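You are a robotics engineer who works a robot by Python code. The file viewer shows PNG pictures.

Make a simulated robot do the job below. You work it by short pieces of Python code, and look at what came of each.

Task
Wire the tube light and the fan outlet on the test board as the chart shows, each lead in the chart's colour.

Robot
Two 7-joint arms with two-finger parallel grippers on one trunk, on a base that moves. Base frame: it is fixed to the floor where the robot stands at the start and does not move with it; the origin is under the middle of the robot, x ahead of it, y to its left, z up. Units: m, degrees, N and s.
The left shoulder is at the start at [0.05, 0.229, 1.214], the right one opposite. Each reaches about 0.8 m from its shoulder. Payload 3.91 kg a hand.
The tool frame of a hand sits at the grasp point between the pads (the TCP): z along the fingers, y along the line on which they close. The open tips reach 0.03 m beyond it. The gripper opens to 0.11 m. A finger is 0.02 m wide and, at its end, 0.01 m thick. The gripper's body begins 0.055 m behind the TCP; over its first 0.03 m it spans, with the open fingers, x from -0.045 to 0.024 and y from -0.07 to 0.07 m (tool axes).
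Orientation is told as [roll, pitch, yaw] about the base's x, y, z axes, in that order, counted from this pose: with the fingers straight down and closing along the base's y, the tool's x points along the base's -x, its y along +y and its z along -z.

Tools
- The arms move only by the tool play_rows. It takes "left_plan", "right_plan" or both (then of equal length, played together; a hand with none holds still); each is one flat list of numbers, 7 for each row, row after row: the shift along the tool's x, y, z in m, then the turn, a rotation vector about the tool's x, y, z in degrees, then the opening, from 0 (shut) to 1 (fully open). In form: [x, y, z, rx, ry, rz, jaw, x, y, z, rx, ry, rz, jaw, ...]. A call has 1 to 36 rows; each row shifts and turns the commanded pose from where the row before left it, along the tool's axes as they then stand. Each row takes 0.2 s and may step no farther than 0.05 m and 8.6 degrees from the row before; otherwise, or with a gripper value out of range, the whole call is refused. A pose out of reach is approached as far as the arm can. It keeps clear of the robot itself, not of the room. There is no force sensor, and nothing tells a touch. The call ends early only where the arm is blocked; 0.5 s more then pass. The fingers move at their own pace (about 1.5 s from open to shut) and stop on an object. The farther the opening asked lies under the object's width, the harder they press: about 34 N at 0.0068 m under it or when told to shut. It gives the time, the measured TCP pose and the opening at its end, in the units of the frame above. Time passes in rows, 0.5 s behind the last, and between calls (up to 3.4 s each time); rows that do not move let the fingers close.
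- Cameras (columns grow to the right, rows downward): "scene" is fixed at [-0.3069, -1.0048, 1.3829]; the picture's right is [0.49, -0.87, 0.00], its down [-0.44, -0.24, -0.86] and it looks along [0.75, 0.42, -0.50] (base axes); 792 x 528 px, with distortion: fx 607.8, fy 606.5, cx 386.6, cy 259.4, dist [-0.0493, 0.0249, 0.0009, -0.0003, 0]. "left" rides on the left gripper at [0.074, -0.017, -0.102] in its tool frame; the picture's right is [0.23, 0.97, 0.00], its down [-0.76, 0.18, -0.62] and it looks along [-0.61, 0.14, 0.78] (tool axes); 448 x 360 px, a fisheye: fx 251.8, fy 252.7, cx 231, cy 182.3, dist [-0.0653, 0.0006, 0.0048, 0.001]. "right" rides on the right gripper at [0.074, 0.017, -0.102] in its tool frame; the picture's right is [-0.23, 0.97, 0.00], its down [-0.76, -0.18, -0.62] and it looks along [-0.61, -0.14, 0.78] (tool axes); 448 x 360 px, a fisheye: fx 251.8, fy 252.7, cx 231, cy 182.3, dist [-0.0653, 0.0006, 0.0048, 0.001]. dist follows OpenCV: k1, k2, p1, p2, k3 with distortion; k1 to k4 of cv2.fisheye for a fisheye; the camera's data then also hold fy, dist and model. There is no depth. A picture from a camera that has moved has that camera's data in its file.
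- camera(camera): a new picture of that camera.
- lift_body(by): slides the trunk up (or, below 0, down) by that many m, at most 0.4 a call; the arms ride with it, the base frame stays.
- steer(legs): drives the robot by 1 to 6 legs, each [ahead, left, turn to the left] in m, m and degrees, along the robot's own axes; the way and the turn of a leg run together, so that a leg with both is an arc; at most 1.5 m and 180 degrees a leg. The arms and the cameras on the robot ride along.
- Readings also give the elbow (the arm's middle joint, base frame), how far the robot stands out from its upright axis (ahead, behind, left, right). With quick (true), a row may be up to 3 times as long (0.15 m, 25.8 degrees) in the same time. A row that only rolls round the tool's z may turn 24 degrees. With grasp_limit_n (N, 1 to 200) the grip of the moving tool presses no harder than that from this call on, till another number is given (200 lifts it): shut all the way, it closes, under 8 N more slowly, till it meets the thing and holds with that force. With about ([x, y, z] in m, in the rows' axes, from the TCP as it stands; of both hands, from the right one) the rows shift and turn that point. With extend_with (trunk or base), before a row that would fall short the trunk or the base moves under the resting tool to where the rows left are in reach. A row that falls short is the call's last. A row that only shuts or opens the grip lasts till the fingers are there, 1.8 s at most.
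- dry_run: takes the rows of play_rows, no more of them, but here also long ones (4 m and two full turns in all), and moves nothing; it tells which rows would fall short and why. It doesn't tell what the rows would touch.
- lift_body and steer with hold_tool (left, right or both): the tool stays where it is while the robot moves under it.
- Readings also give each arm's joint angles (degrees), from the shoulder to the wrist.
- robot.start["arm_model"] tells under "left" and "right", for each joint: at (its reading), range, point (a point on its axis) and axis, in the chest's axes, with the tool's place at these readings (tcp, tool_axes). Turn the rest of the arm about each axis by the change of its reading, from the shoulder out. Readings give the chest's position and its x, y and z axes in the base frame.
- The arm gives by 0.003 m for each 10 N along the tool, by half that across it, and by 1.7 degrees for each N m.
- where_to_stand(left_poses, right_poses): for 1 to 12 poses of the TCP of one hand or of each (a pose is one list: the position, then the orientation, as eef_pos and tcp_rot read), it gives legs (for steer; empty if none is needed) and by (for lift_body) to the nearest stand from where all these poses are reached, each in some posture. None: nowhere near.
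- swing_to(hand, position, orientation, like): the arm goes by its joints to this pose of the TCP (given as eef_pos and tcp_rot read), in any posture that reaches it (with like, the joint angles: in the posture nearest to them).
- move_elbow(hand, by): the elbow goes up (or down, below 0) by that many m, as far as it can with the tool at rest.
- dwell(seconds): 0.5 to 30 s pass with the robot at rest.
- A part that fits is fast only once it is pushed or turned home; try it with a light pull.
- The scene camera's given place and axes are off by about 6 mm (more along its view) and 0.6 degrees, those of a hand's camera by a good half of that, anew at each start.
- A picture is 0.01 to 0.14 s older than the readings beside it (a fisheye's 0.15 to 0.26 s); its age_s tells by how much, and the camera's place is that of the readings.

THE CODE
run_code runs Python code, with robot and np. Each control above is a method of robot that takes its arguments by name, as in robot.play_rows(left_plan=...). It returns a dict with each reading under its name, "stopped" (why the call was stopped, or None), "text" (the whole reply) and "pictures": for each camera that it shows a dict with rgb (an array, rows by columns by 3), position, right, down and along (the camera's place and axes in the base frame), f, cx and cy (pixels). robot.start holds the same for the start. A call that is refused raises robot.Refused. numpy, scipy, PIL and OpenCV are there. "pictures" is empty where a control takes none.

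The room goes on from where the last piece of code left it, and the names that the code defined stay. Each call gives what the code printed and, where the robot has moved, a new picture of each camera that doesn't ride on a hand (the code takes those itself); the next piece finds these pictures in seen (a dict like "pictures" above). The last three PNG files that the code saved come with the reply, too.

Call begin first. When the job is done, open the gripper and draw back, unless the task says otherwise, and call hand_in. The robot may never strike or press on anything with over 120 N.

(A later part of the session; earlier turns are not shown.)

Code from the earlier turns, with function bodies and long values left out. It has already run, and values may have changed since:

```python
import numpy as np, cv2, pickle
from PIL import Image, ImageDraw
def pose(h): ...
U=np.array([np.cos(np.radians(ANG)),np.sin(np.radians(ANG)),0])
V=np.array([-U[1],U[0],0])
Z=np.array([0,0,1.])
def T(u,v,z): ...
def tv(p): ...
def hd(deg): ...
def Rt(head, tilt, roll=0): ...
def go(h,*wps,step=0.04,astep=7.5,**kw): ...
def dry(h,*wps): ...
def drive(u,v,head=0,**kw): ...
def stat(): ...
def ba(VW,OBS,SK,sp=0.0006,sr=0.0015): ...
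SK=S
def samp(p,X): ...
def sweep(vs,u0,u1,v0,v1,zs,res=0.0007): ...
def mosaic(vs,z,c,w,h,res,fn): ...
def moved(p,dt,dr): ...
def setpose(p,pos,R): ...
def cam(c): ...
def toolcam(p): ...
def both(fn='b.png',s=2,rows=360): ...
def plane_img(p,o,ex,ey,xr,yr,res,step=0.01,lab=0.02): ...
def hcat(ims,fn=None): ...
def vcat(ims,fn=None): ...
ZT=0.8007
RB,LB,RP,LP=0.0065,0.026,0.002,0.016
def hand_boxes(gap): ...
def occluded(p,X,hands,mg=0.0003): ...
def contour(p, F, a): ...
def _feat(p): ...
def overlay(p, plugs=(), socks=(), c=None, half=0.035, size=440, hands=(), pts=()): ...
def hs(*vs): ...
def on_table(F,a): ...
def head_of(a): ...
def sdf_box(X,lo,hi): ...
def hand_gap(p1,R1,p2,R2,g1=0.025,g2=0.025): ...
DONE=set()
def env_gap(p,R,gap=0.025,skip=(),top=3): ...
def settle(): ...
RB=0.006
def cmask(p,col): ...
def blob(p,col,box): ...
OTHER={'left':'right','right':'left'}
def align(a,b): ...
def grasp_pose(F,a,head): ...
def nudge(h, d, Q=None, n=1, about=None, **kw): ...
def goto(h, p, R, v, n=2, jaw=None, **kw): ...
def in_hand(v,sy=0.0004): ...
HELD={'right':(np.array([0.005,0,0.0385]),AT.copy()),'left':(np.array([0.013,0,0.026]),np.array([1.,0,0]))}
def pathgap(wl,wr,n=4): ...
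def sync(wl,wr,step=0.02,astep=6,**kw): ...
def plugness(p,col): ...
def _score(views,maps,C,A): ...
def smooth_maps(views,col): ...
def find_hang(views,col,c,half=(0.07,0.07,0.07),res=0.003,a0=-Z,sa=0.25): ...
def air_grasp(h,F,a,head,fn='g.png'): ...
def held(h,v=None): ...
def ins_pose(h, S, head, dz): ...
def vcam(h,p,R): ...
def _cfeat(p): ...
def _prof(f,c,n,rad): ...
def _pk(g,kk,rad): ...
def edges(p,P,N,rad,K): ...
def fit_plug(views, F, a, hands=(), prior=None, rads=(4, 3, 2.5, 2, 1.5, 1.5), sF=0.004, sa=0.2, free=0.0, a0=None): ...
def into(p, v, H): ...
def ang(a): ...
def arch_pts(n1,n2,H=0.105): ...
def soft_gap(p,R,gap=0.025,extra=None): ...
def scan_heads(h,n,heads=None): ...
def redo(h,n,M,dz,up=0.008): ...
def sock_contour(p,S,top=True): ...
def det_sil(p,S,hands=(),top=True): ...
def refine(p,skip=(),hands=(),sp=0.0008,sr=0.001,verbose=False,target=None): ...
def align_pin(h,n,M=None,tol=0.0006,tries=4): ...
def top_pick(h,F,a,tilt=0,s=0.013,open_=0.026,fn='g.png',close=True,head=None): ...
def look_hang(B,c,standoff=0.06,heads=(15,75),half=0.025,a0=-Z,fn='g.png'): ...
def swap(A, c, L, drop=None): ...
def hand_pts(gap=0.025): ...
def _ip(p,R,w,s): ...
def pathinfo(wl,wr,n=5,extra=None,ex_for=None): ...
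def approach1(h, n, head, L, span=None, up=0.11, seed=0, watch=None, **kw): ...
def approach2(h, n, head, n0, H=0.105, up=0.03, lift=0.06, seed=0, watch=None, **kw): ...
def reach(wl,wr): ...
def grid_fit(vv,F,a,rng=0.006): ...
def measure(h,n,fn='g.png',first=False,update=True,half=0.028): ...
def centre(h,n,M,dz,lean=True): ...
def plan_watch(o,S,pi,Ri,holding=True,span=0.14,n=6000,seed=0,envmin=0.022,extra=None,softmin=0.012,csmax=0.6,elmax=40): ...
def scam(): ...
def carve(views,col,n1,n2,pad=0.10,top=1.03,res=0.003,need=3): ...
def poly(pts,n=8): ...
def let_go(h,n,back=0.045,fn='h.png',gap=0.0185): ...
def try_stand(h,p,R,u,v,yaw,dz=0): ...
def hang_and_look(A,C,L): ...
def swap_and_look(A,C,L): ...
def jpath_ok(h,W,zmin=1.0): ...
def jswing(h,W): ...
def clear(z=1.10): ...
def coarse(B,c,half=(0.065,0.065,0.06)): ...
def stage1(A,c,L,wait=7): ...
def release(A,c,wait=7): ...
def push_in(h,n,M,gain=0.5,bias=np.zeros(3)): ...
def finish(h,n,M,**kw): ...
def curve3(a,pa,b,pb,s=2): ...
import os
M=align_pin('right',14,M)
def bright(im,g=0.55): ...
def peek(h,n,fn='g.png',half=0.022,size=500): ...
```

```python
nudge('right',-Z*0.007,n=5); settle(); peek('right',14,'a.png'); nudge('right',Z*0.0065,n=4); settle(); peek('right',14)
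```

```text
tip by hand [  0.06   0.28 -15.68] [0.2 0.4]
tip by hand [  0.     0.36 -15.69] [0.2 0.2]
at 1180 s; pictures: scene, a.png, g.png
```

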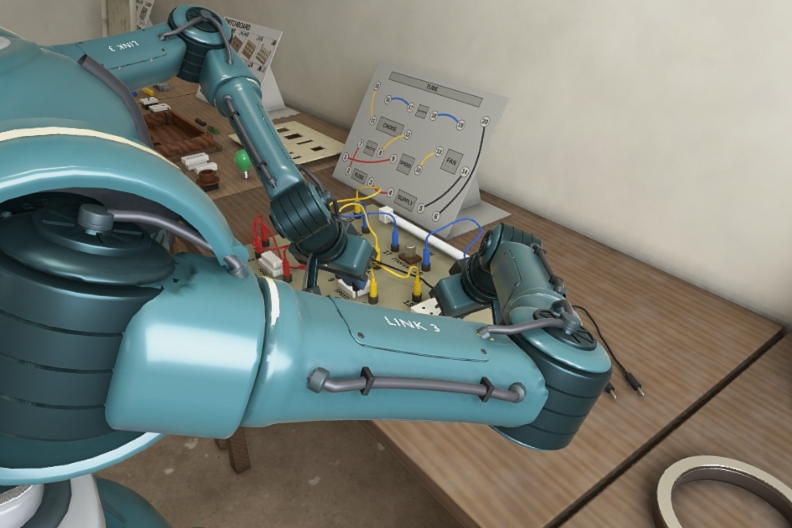

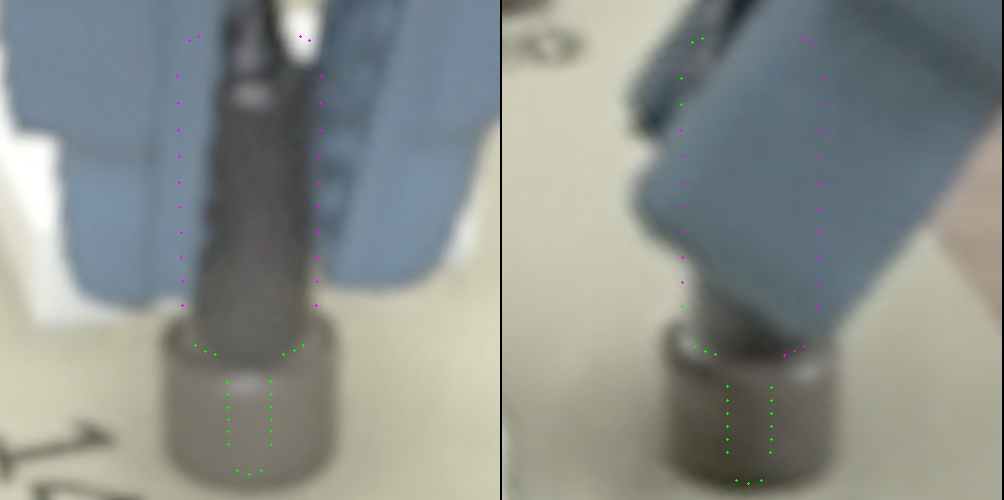

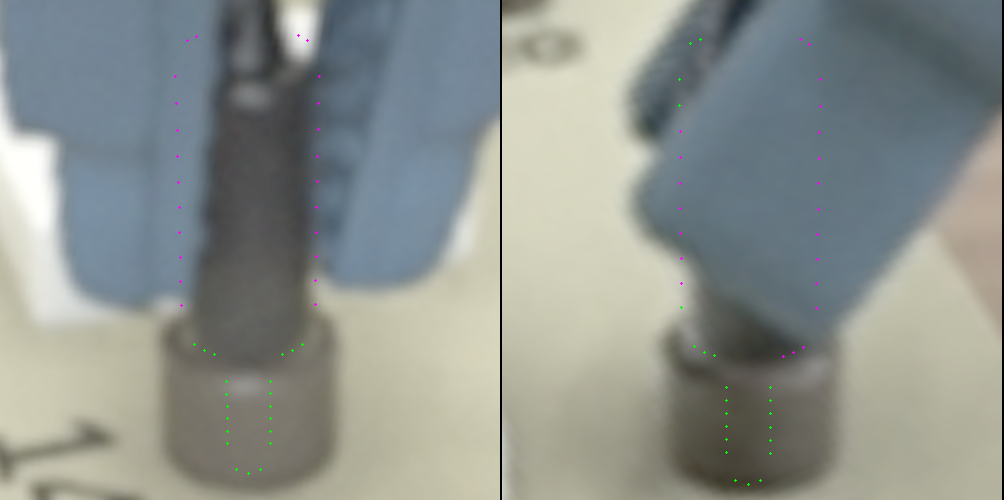

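```python
let_go('right',14); a,b=both(rows=240); H=hs(a,b); a=refine(a,hands=H); b=refine(b,hands=H)
hcat([bright(overlay(x,[(SK[14]-Z*0.0006,-Z)],c=SK[14]+Z*0.015,half=0.028,hands=H,size=500)) for x in(a,b)],'g.png'); os.remove('h.png'); print(DONE); stat()
```

```text
seated 14 [-0.3 -0.  -1. ] [-1.8 -0.6] [28, 24]
{1, 2, 3, 4, 7, 8, 9, 10, 11, 12, 13, 14, 15, 16, 17, 18, 19}
left uvz [ 0.54   -0.3881  0.9026] z [ 0.54  0.26 -0.8 ] x [-0.73 -0.34 -0.6 ] gap 0.0102 q [  95.   26. -127.  116.   46.  -78.  131.] elb [ 0.43 -0.19  1.23]
right uvz [ 0.6243 -0.5673  0.8983] z [ 0.1   0.57 -0.82] x [-0.14 -0.81 -0.58] gap 0.0303 q [ 66.  27. -81.  77.  91. -54. -39.] elb [ 0.4  -0.88  1.1 ]
base [ 0.0873 -0.532  -0.4   ] chest z 1.2104 out [0.589, 0.295, 0.418, 0.418] t 1183.3
at 1183 s; pictures: scene, b.png, g.png
```

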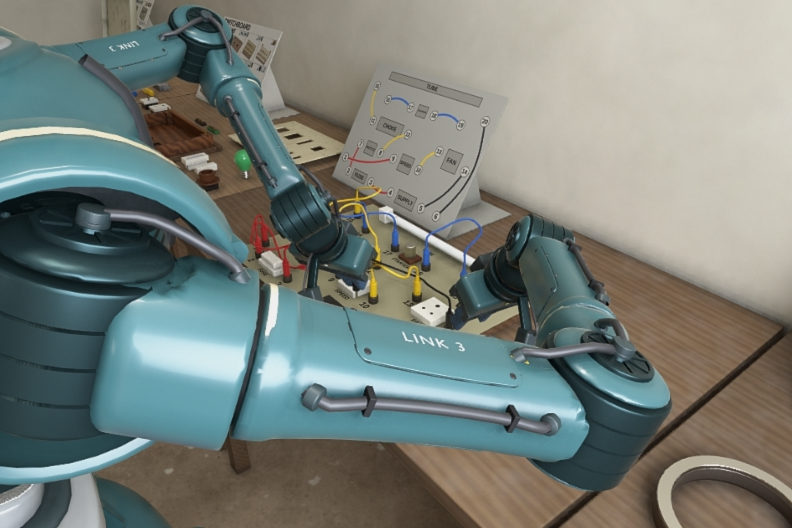

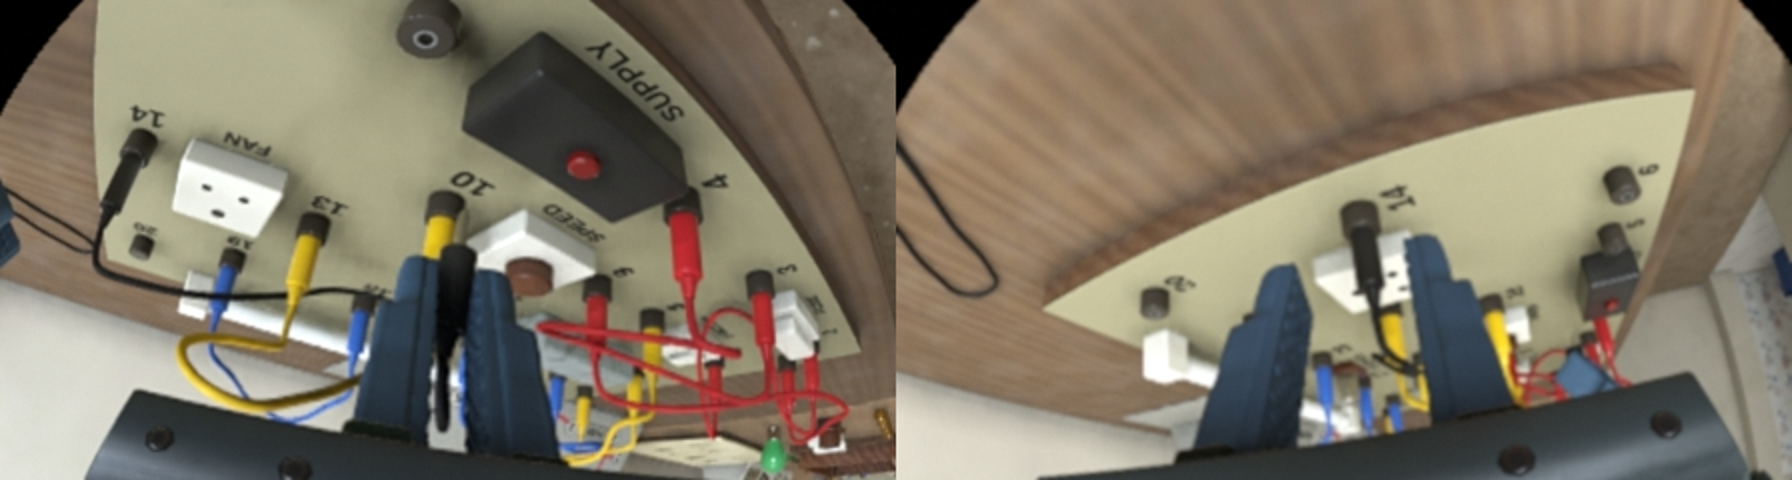

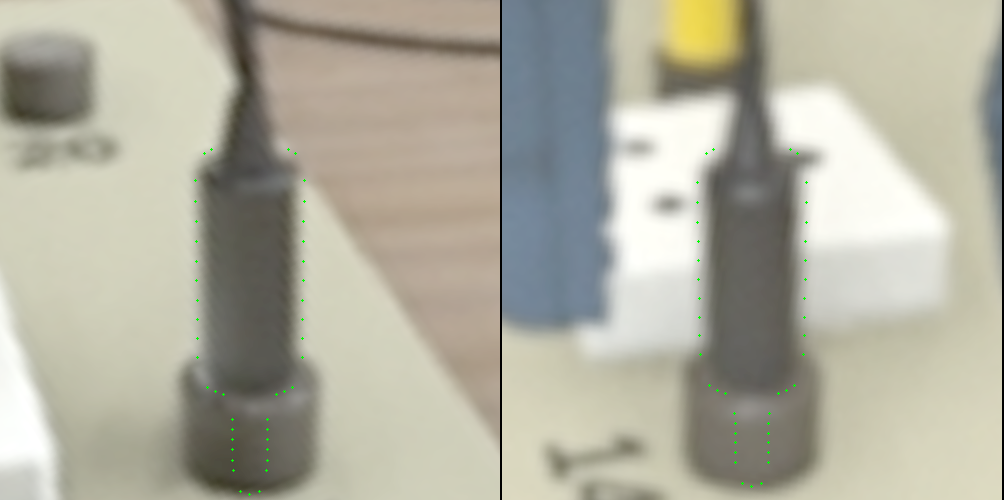

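```python
pi,Ri=ins_pose('left',SK[5],-5,0.013)
ex=arch_pts(14,5,0.11)
rw=plan_watch('right',SK[5],pi,Ri,False,extra=ex,softmin=0.02,csmax=0.5)
ph,Rh=pose('left'); po,Ro=pose('right')
wl=[(ph+Z*0.07,Rh),(T(0.53,-0.40,1.05),Rt(10,35)),(T(0.49,-0.425,1.03),Ri),(pi+Z*0.05,Ri),(pi,Ri)]
wr=[(po-V*0.03+Z*0.02,Ro),(T(0.58,-0.63,0.94),Ro),(_ip(T(0.58,-0.63,0.94),Ro,(rw[0]-V*0.04+Z*0.03,rw[1]),0.6)),(rw[0]-V*0.02+Z*0.02,rw[1]),rw]
print(pathinfo(wl,wr,4,ex,'right'),reach(wl,wr))
```

```text
watch [ 0.594 -0.545  0.881] head 63 tilt 38 D 0.234 el 22 cos 0.01
{'hands': np.float64(0.052), 'span': np.float64(0.25), 'env': np.float64(0.02), 'softL': np.float64(0.022), 'softR': np.float64(0.03)} True
at 1183 s; pictures: scene
```

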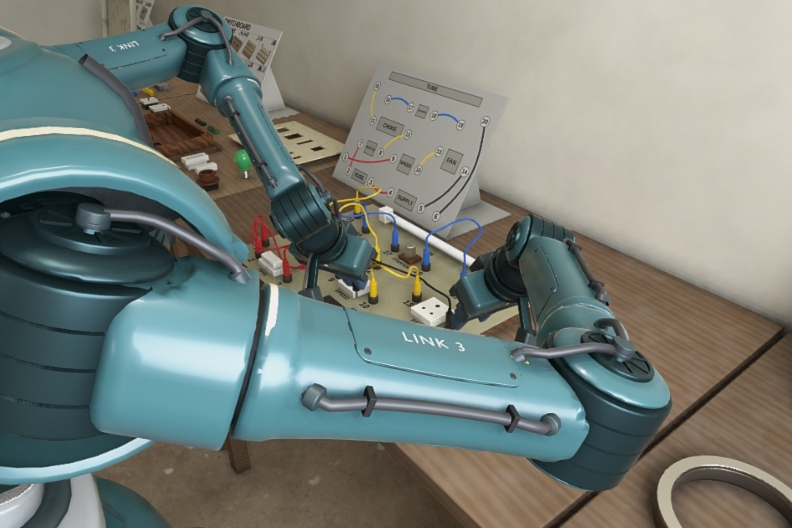

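```python
ok=sync(wl[:3],wr[:3]); print(ok); settle(); both(rows=360); stat()
```

```text
True
left uvz [ 0.4904 -0.4229  1.0292] z [ 0.57 -0.06 -0.82] x [-0.82  0.07 -0.57] gap 0.0102 q [ 112.   37. -118.  136.   55.  -71.  103.] elb [ 0.39 -0.13  1.3 ]
right uvz [ 0.5895 -0.605   0.9231] z [ 0.21  0.56 -0.8 ] x [-0.27 -0.75 -0.6 ] gap 0.0303 q [ 67.  40. -83.  96.  82. -48. -19.] elb [ 0.37 -0.95  1.11]
base [ 0.0873 -0.532  -0.4   ] chest z 1.2105 out [0.549, 0.295, 0.472, 0.476] t 1186.5
at 1187 s; pictures: scene, b.png
```

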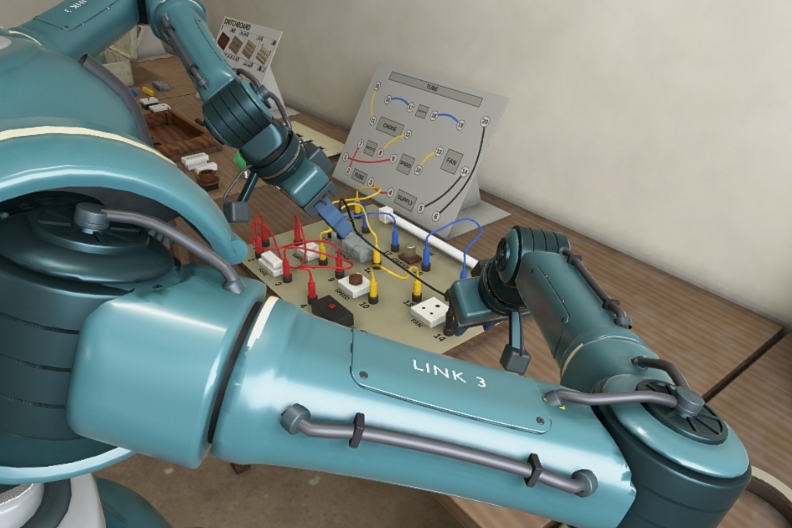

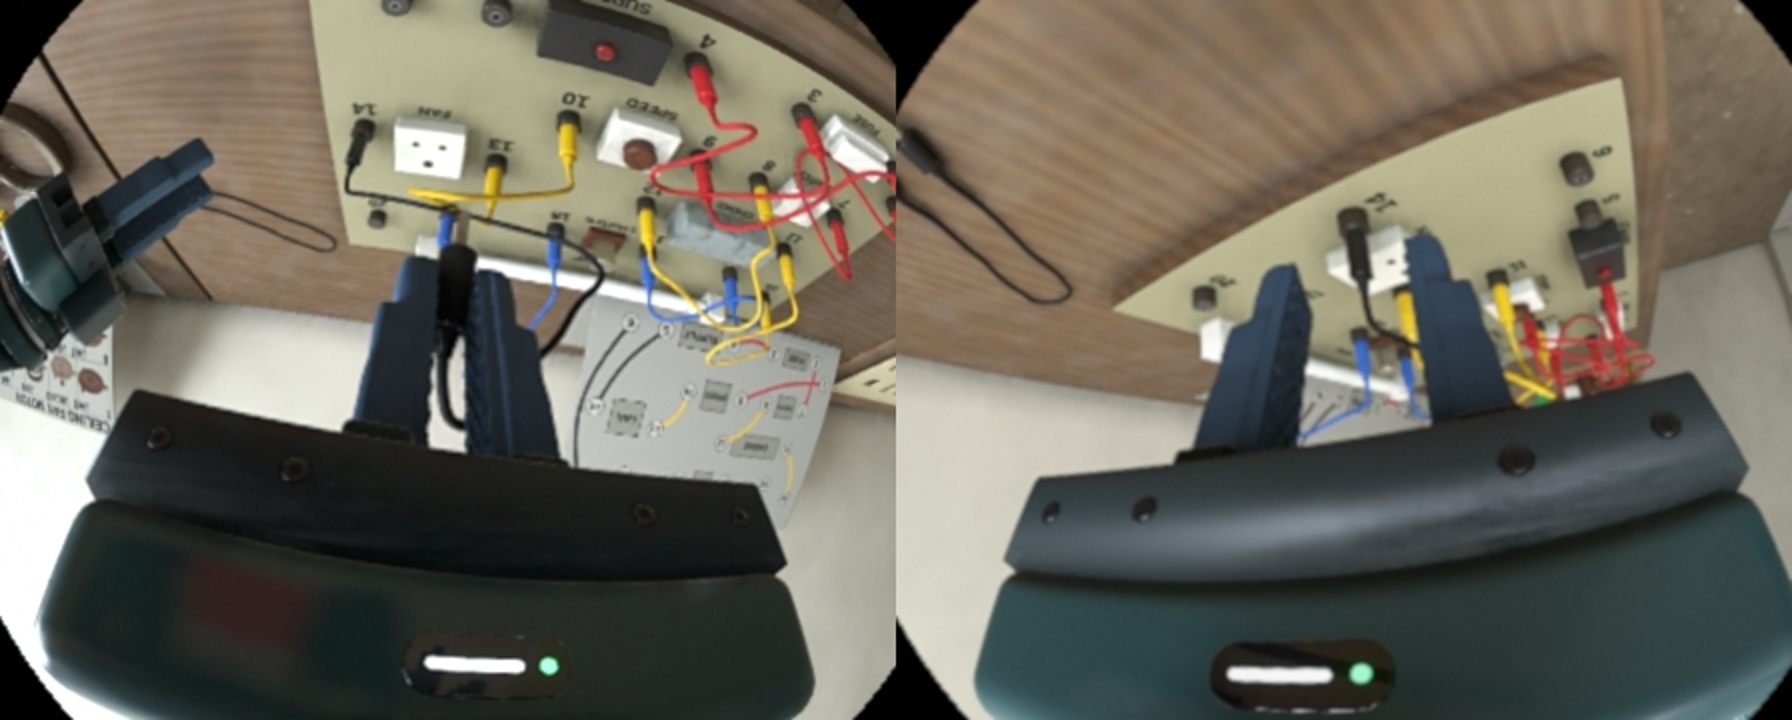

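```python
ok=sync(wl[3:],wr[3:]); print(ok); settle(); stat()
M=measure('left',5,None,first=True)
def big(M,n,fn='g.png',half=0.025,dz=0.012): hcat([bright(overlay(x,[(M['F'],M['a'])],[SK[n]],c=SK[n]+Z*dz,half=half,hands=hs(M['v'],M['w']),size=500),0.7) for x in (M['v'],M['w'])],fn)
big(M,5); both(rows=240)
```

```text
True
left uvz [ 0.5035 -0.4211  0.8962] z [ 0.57 -0.05 -0.82] x [-0.82  0.07 -0.57] gap 0.0102 q [  92.   33. -126.  126.   32.  -68.  110.] elb [ 0.41 -0.15  1.2 ]
right uvz [ 0.5933 -0.5454  0.8831] z [ 0.29  0.55 -0.78] x [-0.36 -0.69 -0.62] gap 0.0303 q [ 64.  30. -86.  92.  67. -44.   0.] elb [ 0.39 -0.9   1.08]
base [ 0.0873 -0.532  -0.4   ] chest z 1.2024 out [0.547, 0.295, 0.454, 0.429] t 1189.8
tip [-0.01  1.84 14.62] lean [0.5 0.4] n [18, 19] [12, 12] 0.28 sock [0.21, 0.07] [0.12] held [ 8.9 -0.3 35.1] 34.5
at 1190 s; pictures: scene, g.png, b.png
```

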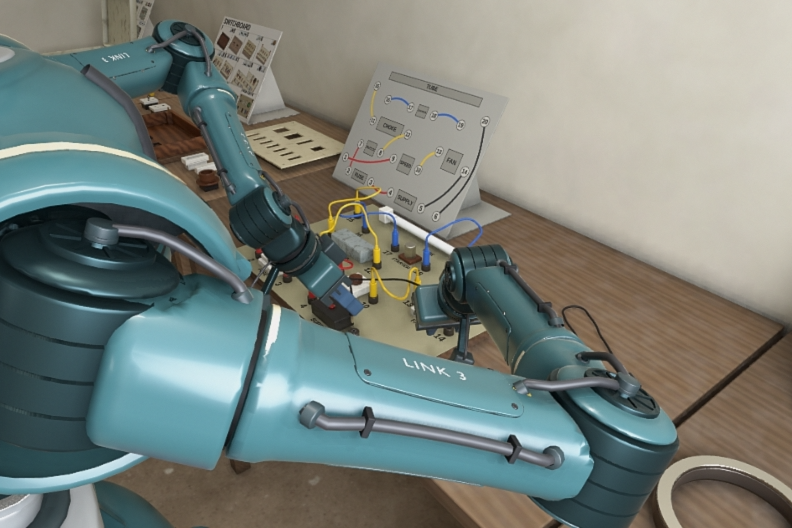

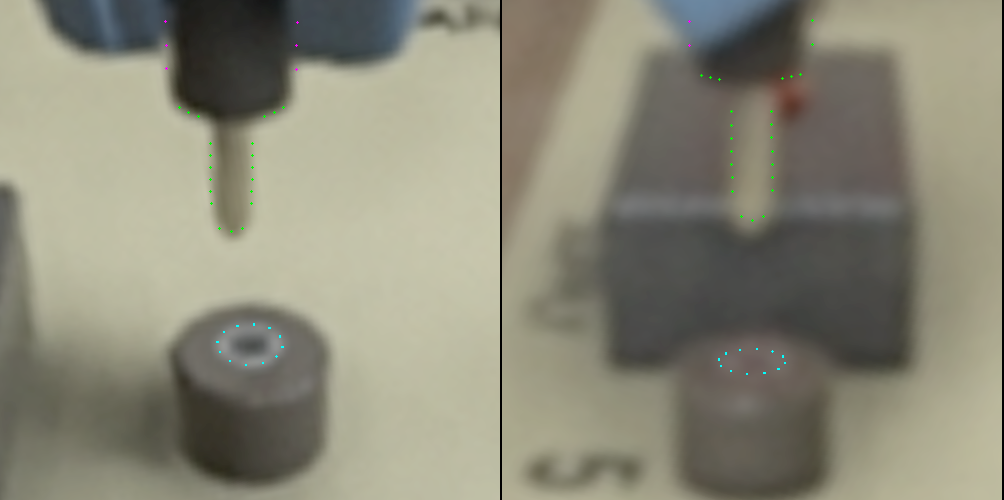

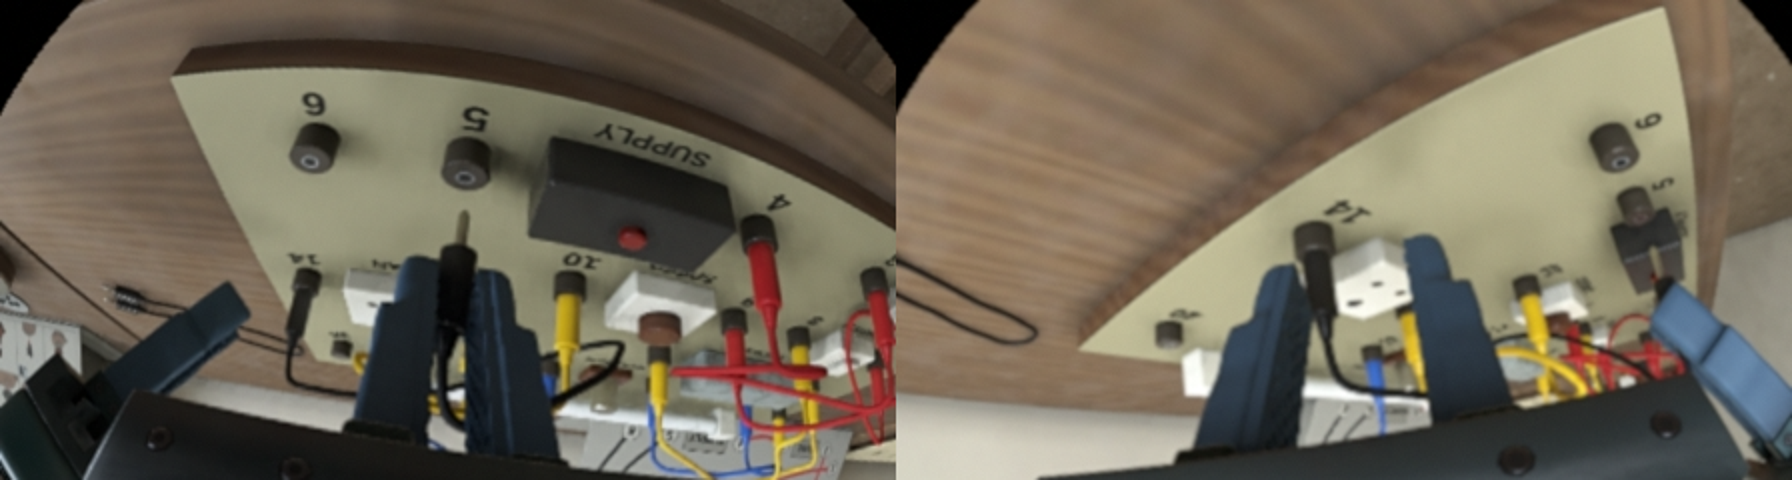

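```python
M=align_pin('left',5,M); big(M,5,half=0.018,dz=0.008); os.remove('a.png')
```

```text
tip [0.49 0.61 6.09] lean [0.4 0.6] n [16, 19] [10, 14] 0.17 sock [0.18, 0.1] [0.09] held [ 8.9 -0.3 35.1] 34.6
tip [ 0.12 -1.38  4.57] lean [0.1 0.6] n [18, 15] [12, 10] 0.21 sock [0.1, 0.04] [0.07, 0.13] held [ 8.7 -0.3 35.4] 35.0
tip [0.36 0.63 4.15] lean [-0.   0.7] n [18, 19] [12, 14] 0.22 sock [0.2, 0.09] [0.08] held [ 8.8 -0.3 35.3] 35.1
tip [-0.17 -0.36  4.37] lean [-0.   0.8] n [18, 16] [12, 12] 0.2 sock [0.18, 0.03] [0.09] held [ 8.9 -0.3 35.1] 35.1
at 1195 s; pictures: scene, g.png
```

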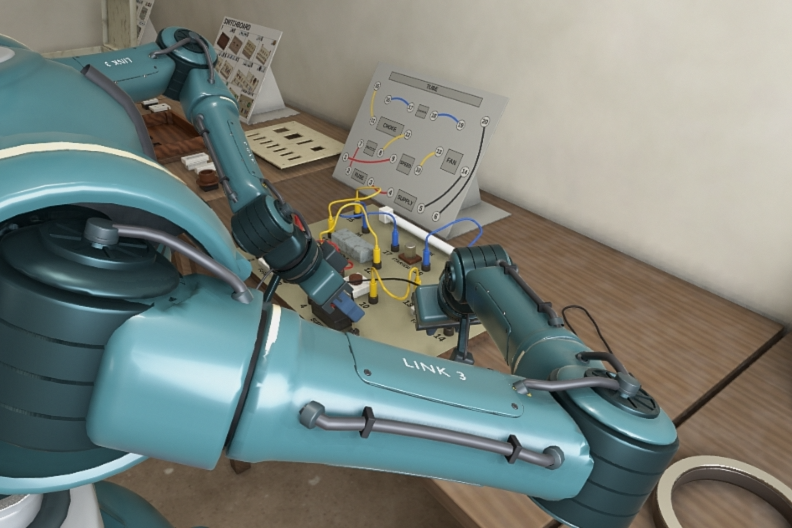

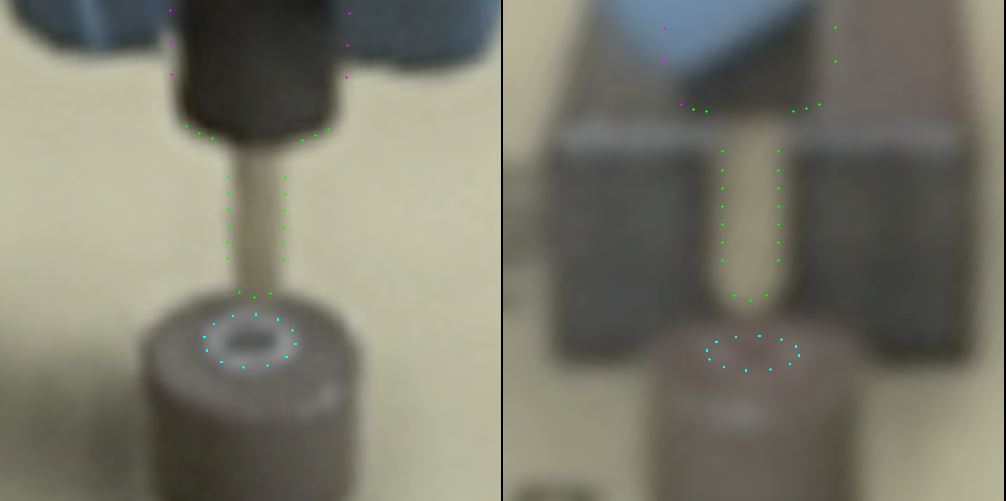

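```python
src='''
def push_b(h,n,M,gain=0.5):
    z0=M['e'][2]; d=z0+0.0042; cmd=d; F0=M['Ft']; lat=-gain*M['e']*[1,1,0]; p,R=pose(h)
    go(h,(p+lat-Z*0.001,None,None,1),(p+lat-Z*d,None,None,6)); settle(); DONE.add(n); M1=measure(h,n,None,update=False)
    for k in range(3):
        if M1['e'][2]<-0.0024 or np.linalg.norm(M1['Ft']-F0)>0.0015 or np.linalg.norm(M1['e'][:2])>0.003: break
        dz=0.001 if np.linalg.norm(M1['e'][:2])<0.0005 else 0
        nudge(h,-M1['e']*[1,1,0]-Z*dz,n=3); cmd+=dz; settle(); M1=measure(h,n,None,update=False)
    big(M1,n,'a.png',0.018,0.008)
    if M1['e'][2]>-0.0024 or np.linalg.norm(M1['Ft']-F0)>0.0015:
        print('NOT IN'); nudge(h,Z*cmd,n=3); settle(); DONE.discard(n); return False
    nudge(h,-Z*0.017,n=12); cmd+=0.017; settle(); e=peek(h,n,None)
    for k in range(3):
        prev=e[2]; lag=cmd-(z0-prev)
        if lag>0.011: break
        nudge(h,-Z*0.003,n=3); cmd+=0.003; settle(); e=peek(h,n,None)
        if e[2]<-0.0152 and prev-e[2]<0.0004: break
    lag=cmd-(z0-e[2]); print('lag mm %.1f'%(lag*1000))
    nudge(h,Z*max(0,lag-0.001),n=3); settle(); e=peek(h,n)
    return e[2]<-0.0152
'''
exec(src); open('lib.py','a').write(src)
print(push_b('left',5,M)); stat()
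```

```text
tip [-0.39  0.19 -4.83] lean [0.3 1.3] n [15, 4] [8, 2] 0.39 sock [0.19] [0.1] held [ 9.4 -0.3 35.2] 34.9
tip by hand [  0.43   0.12 -15.87] [0.5 1. ]
tip by hand [  0.55   0.11 -15.96] [0.8 1.1]
lag mm 8.2
tip by hand [  0.27   0.13 -15.81] [0.2 1. ]
True
left uvz [ 0.5034 -0.4238  0.8655] z [ 0.57 -0.05 -0.82] x [-0.82  0.07 -0.57] gap 0.0102 q [  86.   33. -124.  122.   27.  -69.  108.] elb [ 0.41 -0.15  1.17]
right uvz [ 0.594  -0.5462  0.8827] z [ 0.29  0.55 -0.78] x [-0.36 -0.69 -0.62] gap 0.0303 q [ 64.  30. -86.  93.  67. -44.   0.] elb [ 0.39 -0.9   1.08]
base [ 0.0873 -0.532  -0.4   ] chest z 1.1983 out [0.547, 0.295, 0.453, 0.43] t 1203.2
at 1203 s; pictures: scene, a.png, g.png
```

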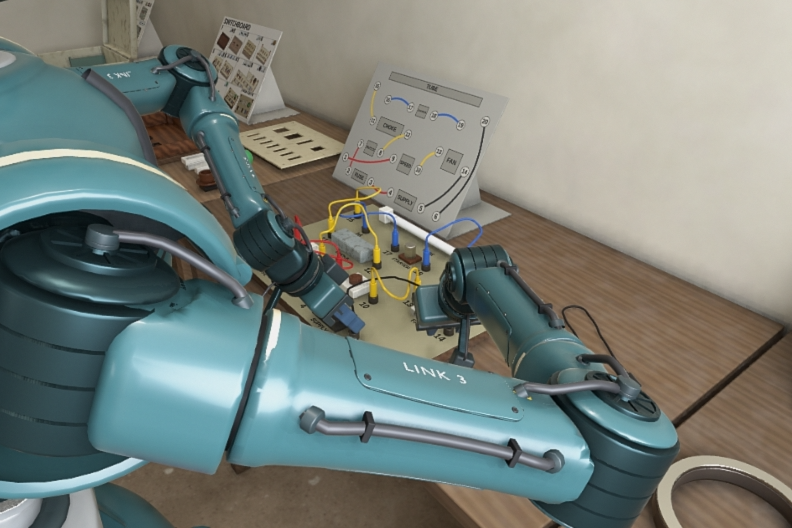

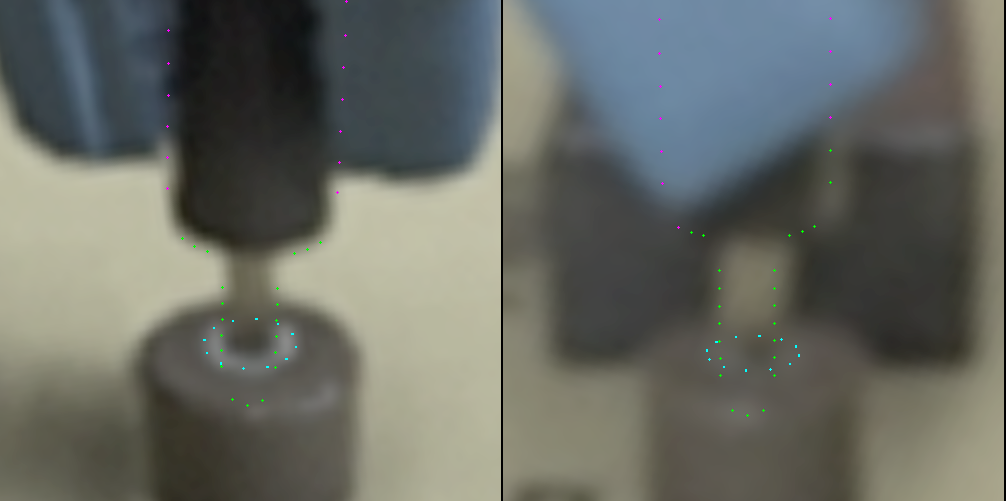

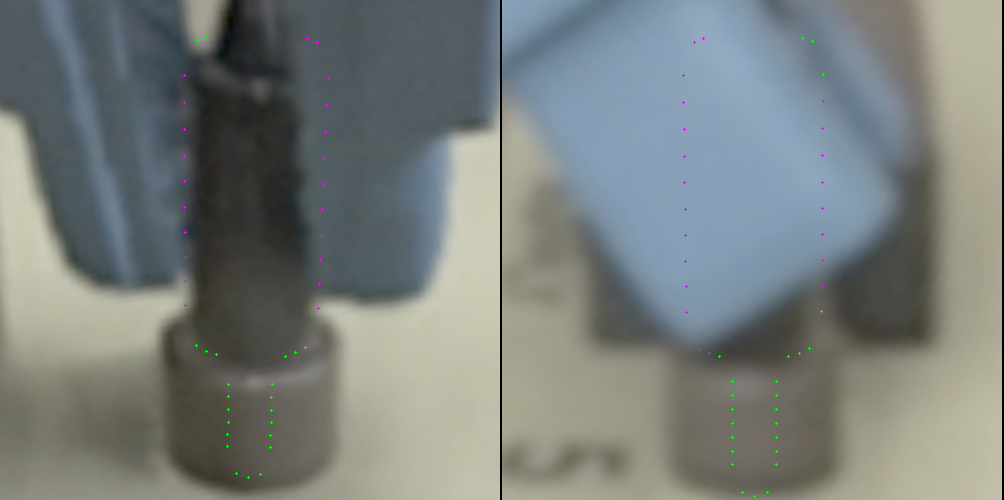

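```python
let_go('left',5); a,b=both(rows=300); H=hs(a,b); a=refine(a,hands=H); b=refine(b,hands=H)
hcat([bright(overlay(x,[(SK[5]-Z*0.0006,-Z)],c=SK[5]+Z*0.015,half=0.028,hands=H,size=500)) for x in(a,b)],'g.png'); os.remove('h.png'); stat()
```

```text
seated 5 [-0.6  0.  -1.2] [-1.2  0.7] [25, 20]
left uvz [ 0.4521 -0.4197  0.902 ] z [ 0.57 -0.05 -0.82] x [-0.81  0.08 -0.58] gap 0.0305 q [  87.   34. -124.  134.   27.  -78.  112.] elb [ 0.41 -0.14  1.18]
right uvz [ 0.5942 -0.5462  0.8824] z [ 0.29  0.55 -0.78] x [-0.36 -0.69 -0.62] gap 0.0303 q [ 64.  30. -86.  92.  67. -43.   0.] elb [ 0.39 -0.9   1.09]
base [ 0.0873 -0.532  -0.4   ] chest z 1.2057 out [0.547, 0.295, 0.461, 0.429] t 1206.0
at 1206 s; pictures: scene, b.png, g.png
```

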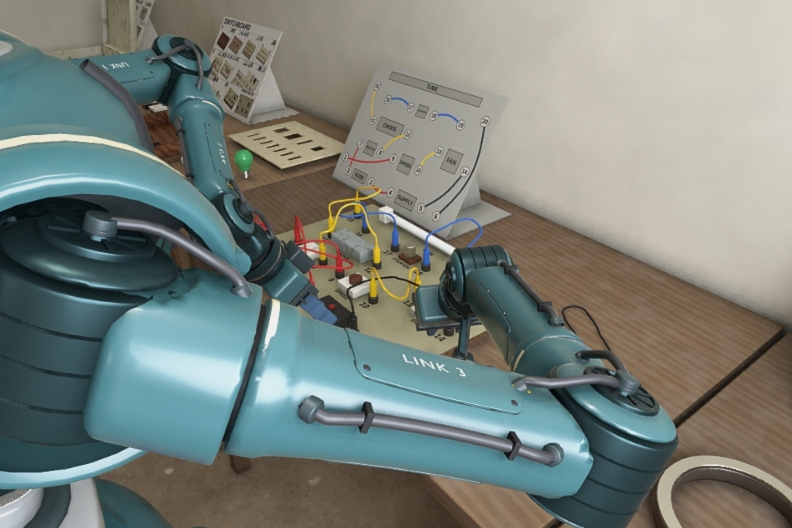

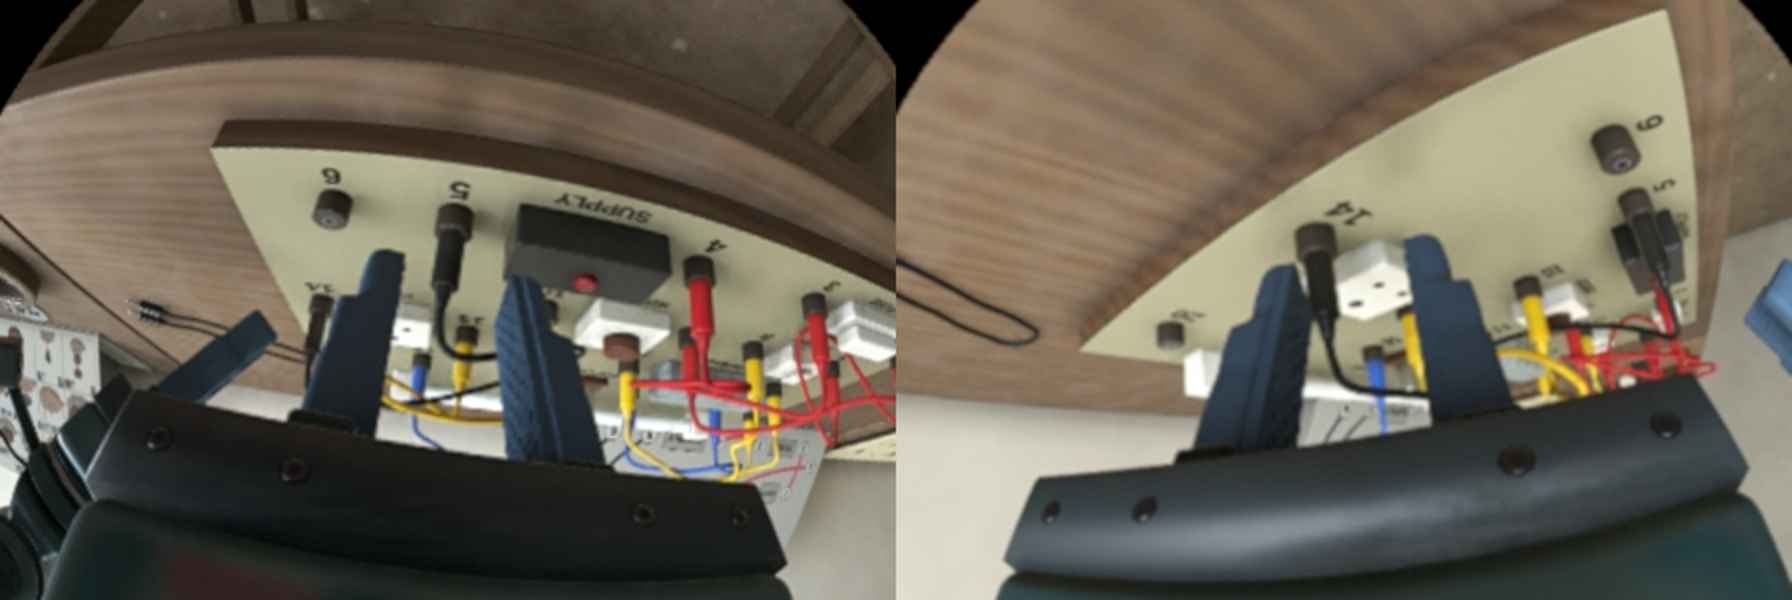

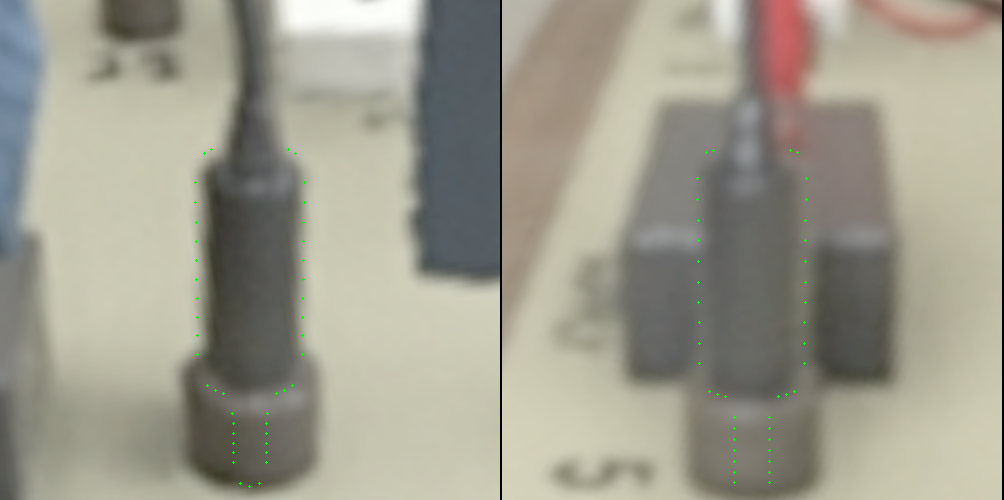

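```python
pl,Rl=pose('left'); pr_,Rr_=pose('right')
wl=[(pl+Z*0.05,Rl),(pl+Z*0.13+U*0.02,Rt(-15,30)),(T(0.53,-0.34,1.11),Rt(-30,30),0.6)]
wr=[(pr_-hd(63)*0.03+Z*0.03,Rr_),(T(0.62,-0.64,0.99),Rt(60,25)),(T(0.72,-0.70,0.98),Rt(60,5),0.028/0.11)]
print(pathinfo(wl,wr,4)); ok=reach(wl,wr); print(ok)
if ok: sync(wl,wr,step=0.03); settle()
stat(); a,b=both(rows=360)
print(dry('right',(T(0.745,-0.712,0.92),Rt(60,0),None,3),(T(0.745,-0.712,0.832),Rt(60,0),None,3))[:300])
```

```text
{'hands': np.float64(0.098), 'span': np.float64(0.419), 'env': np.float64(0.029), 'softL': np.float64(0.11), 'softR': np.float64(0.081)}
True
left uvz [ 0.5321 -0.3411  1.1068] z [ 0.43 -0.25 -0.87] x [-0.75  0.43 -0.5 ] gap 0.0663 q [ 115.   63. -106.  126.   86.  -64.   36.] elb [ 0.29 -0.04  1.28]
right uvz [ 0.7184 -0.6986  0.9779] z [ 0.04  0.07 -1.  ] x [-0.5  -0.86 -0.08] gap 0.0283 q [ 84.  17. -85.  46.  86. -84. -32.] elb [ 0.44 -0.84  1.18]
base [ 0.0873 -0.532  -0.4   ] chest z 1.2131 out [0.689, 0.295, 0.561, 0.363] t 1209.9
right hand would fall short: row 3, 4, 5, 6 (row 3: the arm is stretched; short by 0.012 m and 1.0 degrees; the last pose is in reach with the trunk moved by -0.2 m; with extend_with the robot looks for a place from which the rows are in reach)
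at 1210 s; pictures: scene, b.png
```

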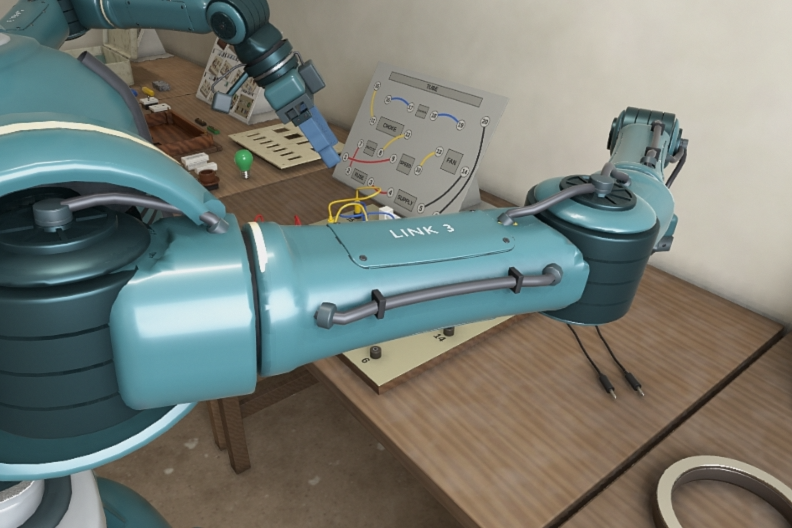

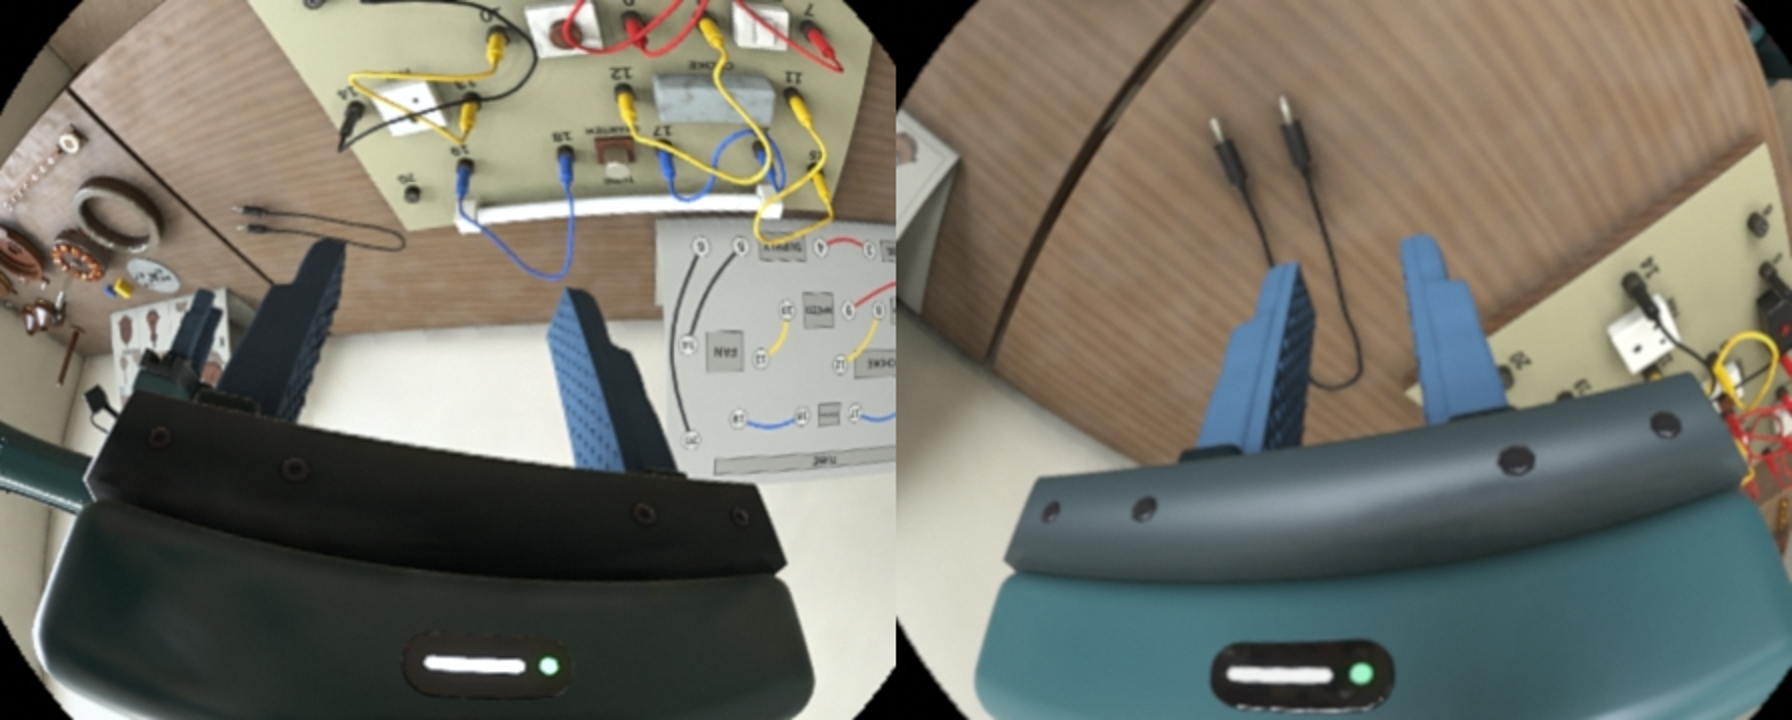

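```python
F,ax,inf=fit_plug([b],T(0.738,-0.724,ZT+RB),hd(-120),hs(b),on_table,rads=(8,6,5,4,3,2,1.5)); print(tv(F),head_of(ax),inf)
overlay(b,[(F,ax)],hands=hs(b),half=0.05).save('a.png')
drive(0.17,-0.53,0,hold_tool='right'); stat()
print(dry('right',(T(0.745,-0.712,0.92),Rt(60,0),None,3),(T(0.745,-0.712,0.832),Rt(60,0),None,3))[:300])
v=cam('right'); F,ax,inf=fit_plug([v],F,ax,hs(v),on_table,rads=(8,6,5,4,3,2,1.5)); print(tv(F),head_of(ax),inf)
hcat([Image.open('a.png'),overlay(v,[(F,ax)],hands=hs(v),half=0.05)],'a.png')
```

```text
[ 0.7385 -0.7256  0.8067] -119.51279517956773 {'n': [46], 'npin': [18], 'sd': array([0.18, 0.23, 0.44]), 'sa': 1.16, 'rms': 0.18}
left uvz [ 0.6138 -0.3397  1.1081] z [ 0.43 -0.25 -0.87] x [-0.75  0.43 -0.5 ] gap 0.0663 q [ 115.   63. -106.  126.   86.  -64.   36.] elb [ 0.37 -0.04  1.27]
right uvz [ 0.7181 -0.6987  0.9786] z [ 0.04  0.07 -1.  ] x [-0.5  -0.86 -0.09] gap 0.0283 q [ 81.  33. -84.  80.  84. -85. -14.] elb [ 0.49 -0.91  1.17]
base [ 0.1767 -0.5298 -0.8   ] chest z 1.2129 out [0.606, 0.295, 0.561, 0.446] t 1212.3
every row is in reach
[ 0.7367 -0.7264  0.8067] -119.76821396497618 {'n': [46], 'npin': [18], 'sd': array([0.17, 0.23, 0.44]), 'sa': 1.16, 'rms': 0.16}
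at 1212 s; pictures: scene, a.png
```

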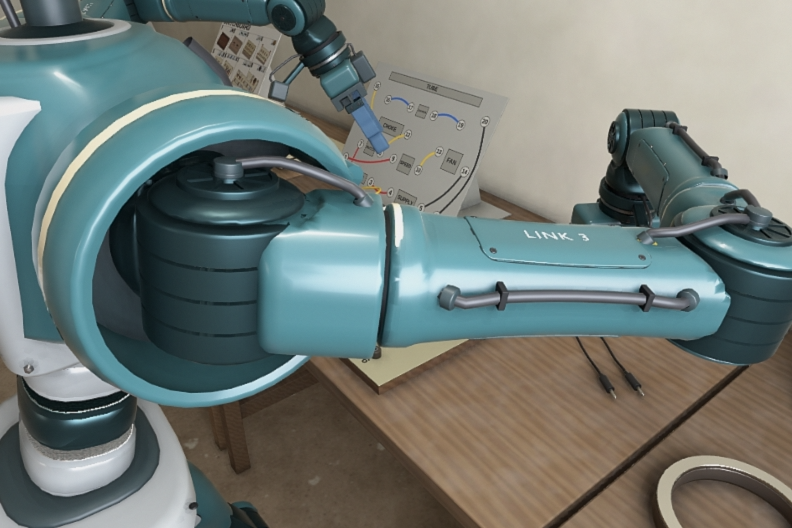

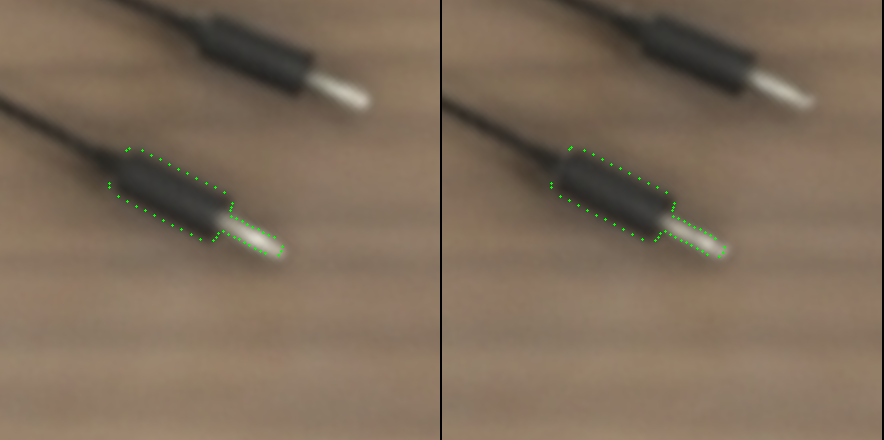

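```python
print(top_pick('right',F,ax,tilt=0,open_=0.028)); stat()
W=[(T(0.75,-0.705,0.90),Rt(60,0)),(T(0.75,-0.70,1.05),Rt(55,15)),(T(0.72,-0.68,1.22),Rt(45,35)),(T(0.64,-0.62,1.31),Rt(40,38))]
print(dry('right',*[(w[0],w[1],None,4) for w in W])[:400])
```

```text
plug [ 0.7383 -0.7255  0.8067] -120.1 [24] 0.28
err [ 0.4  0.7 -0.9] gap 0.0106
True
left uvz [ 0.614  -0.3391  1.1079] z [ 0.43 -0.25 -0.87] x [-0.75  0.43 -0.5 ] gap 0.0663 q [ 115.   63. -106.  126.   86.  -64.   36.] elb [ 0.37 -0.04  1.27]
right uvz [ 0.7454 -0.7132  0.8323] z [ 0.  0. -1.] x [-0.5  -0.87 -0.  ] gap 0.0106 q [ 70.  21. -89.  54.  78. -73. -26.] elb [ 0.5  -0.86  1.11]
base [ 0.1768 -0.5297 -0.8   ] chest z 1.2147 out [0.635, 0.295, 0.561, 0.385] t 1218.1
every row is in reach
at 1218 s; pictures: scene, g.png
```

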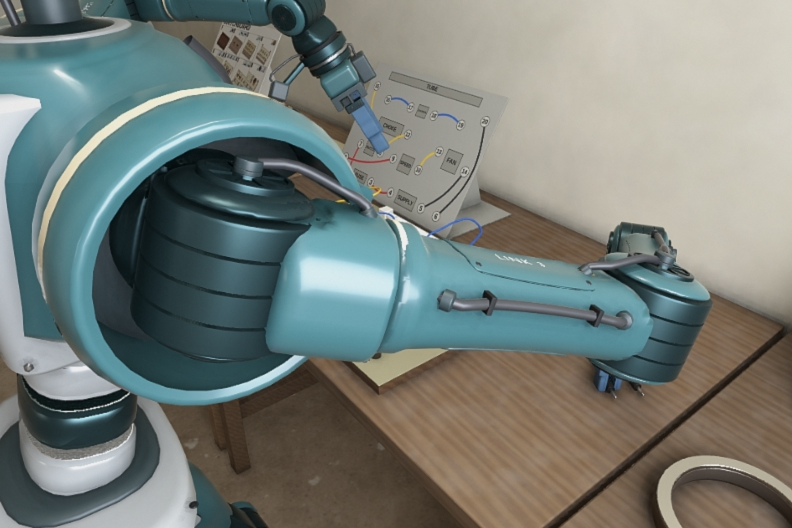

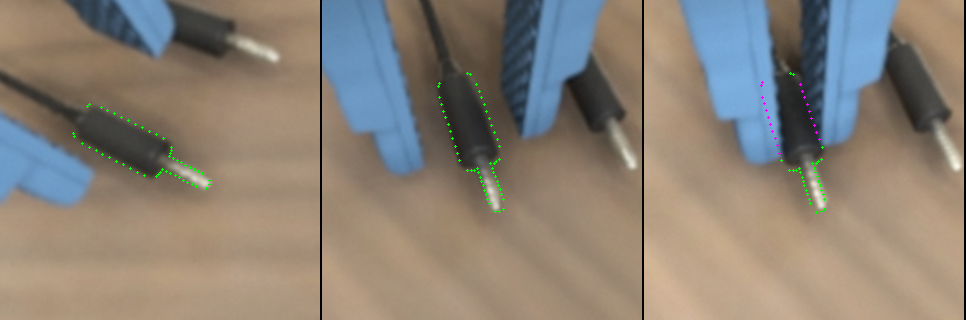

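```python
ok=go('right',*W,step=0.02,astep=5); print(ok)
if ok:
    drive(0.09,-0.53,0); stat()
    C=T(0.55,-0.545,0.965); L=0.362
    r=hang_and_look('right',C,L); print(r); stat()
```

```text
True
left uvz [ 0.5284 -0.339   1.1077] z [ 0.43 -0.25 -0.87] x [-0.76  0.43 -0.5 ] gap 0.0663 q [ 115.   63. -107.  126.   86.  -63.   36.] elb [ 0.29 -0.04  1.27]
right uvz [ 0.5549 -0.6161  1.3056] z [ 0.47  0.39 -0.79] x [-0.6  -0.51 -0.61] gap 0.0106 q [106.  36. -64. 102.  92. -89.  29.] elb [ 0.38 -0.93  1.3 ]
base [ 0.0844 -0.5276 -0.5   ] chest z 1.2155 out [0.498, 0.295, 0.561, 0.466] t 1225.8
hands 0.207  span max 0.327 env 0.125
coarse [ 0.553  -0.5635  0.9398] [ 0.06 -0.11 -0.99] [0.82 0.79]
hang [ 0.554  -0.5637  0.9408] [-0.01 -0.06 -1.  ] [0.9  0.73] {'n': [40, 24], 'npin': [14, 6], 'sd': array([0.47, 0.44, 0.57]), 'sa': 0.54, 'rms': 0.32}
(array([ 0.282 , -0.7383,  0.9408]), array([-0.0352, -0.0493, -0.9982]), True)
left uvz [ 0.5349 -0.4894  0.9842] z [ 0.14 -0.55 -0.82] x [-0.21  0.79 -0.57] gap 0.0774 q [ 100.   39. -115.  110.   96.  -35.   -9.] elb [ 0.39 -0.13  1.24]
right uvz [ 0.4866 -0.5981  1.3221] z [ 0.44  0.37 -0.82] x [-0.63 -0.52 -0.58] gap 0.0106 q [111.  33. -61. 108.  98. -95.  40.] elb [ 0.38 -0.92  1.32]
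base [ 0.0842 -0.5276 -0.5   ] chest z 1.2092 out [0.503, 0.295, 0.476, 0.453] t 1241.8
at 1242 s; pictures: scene, a.png
```

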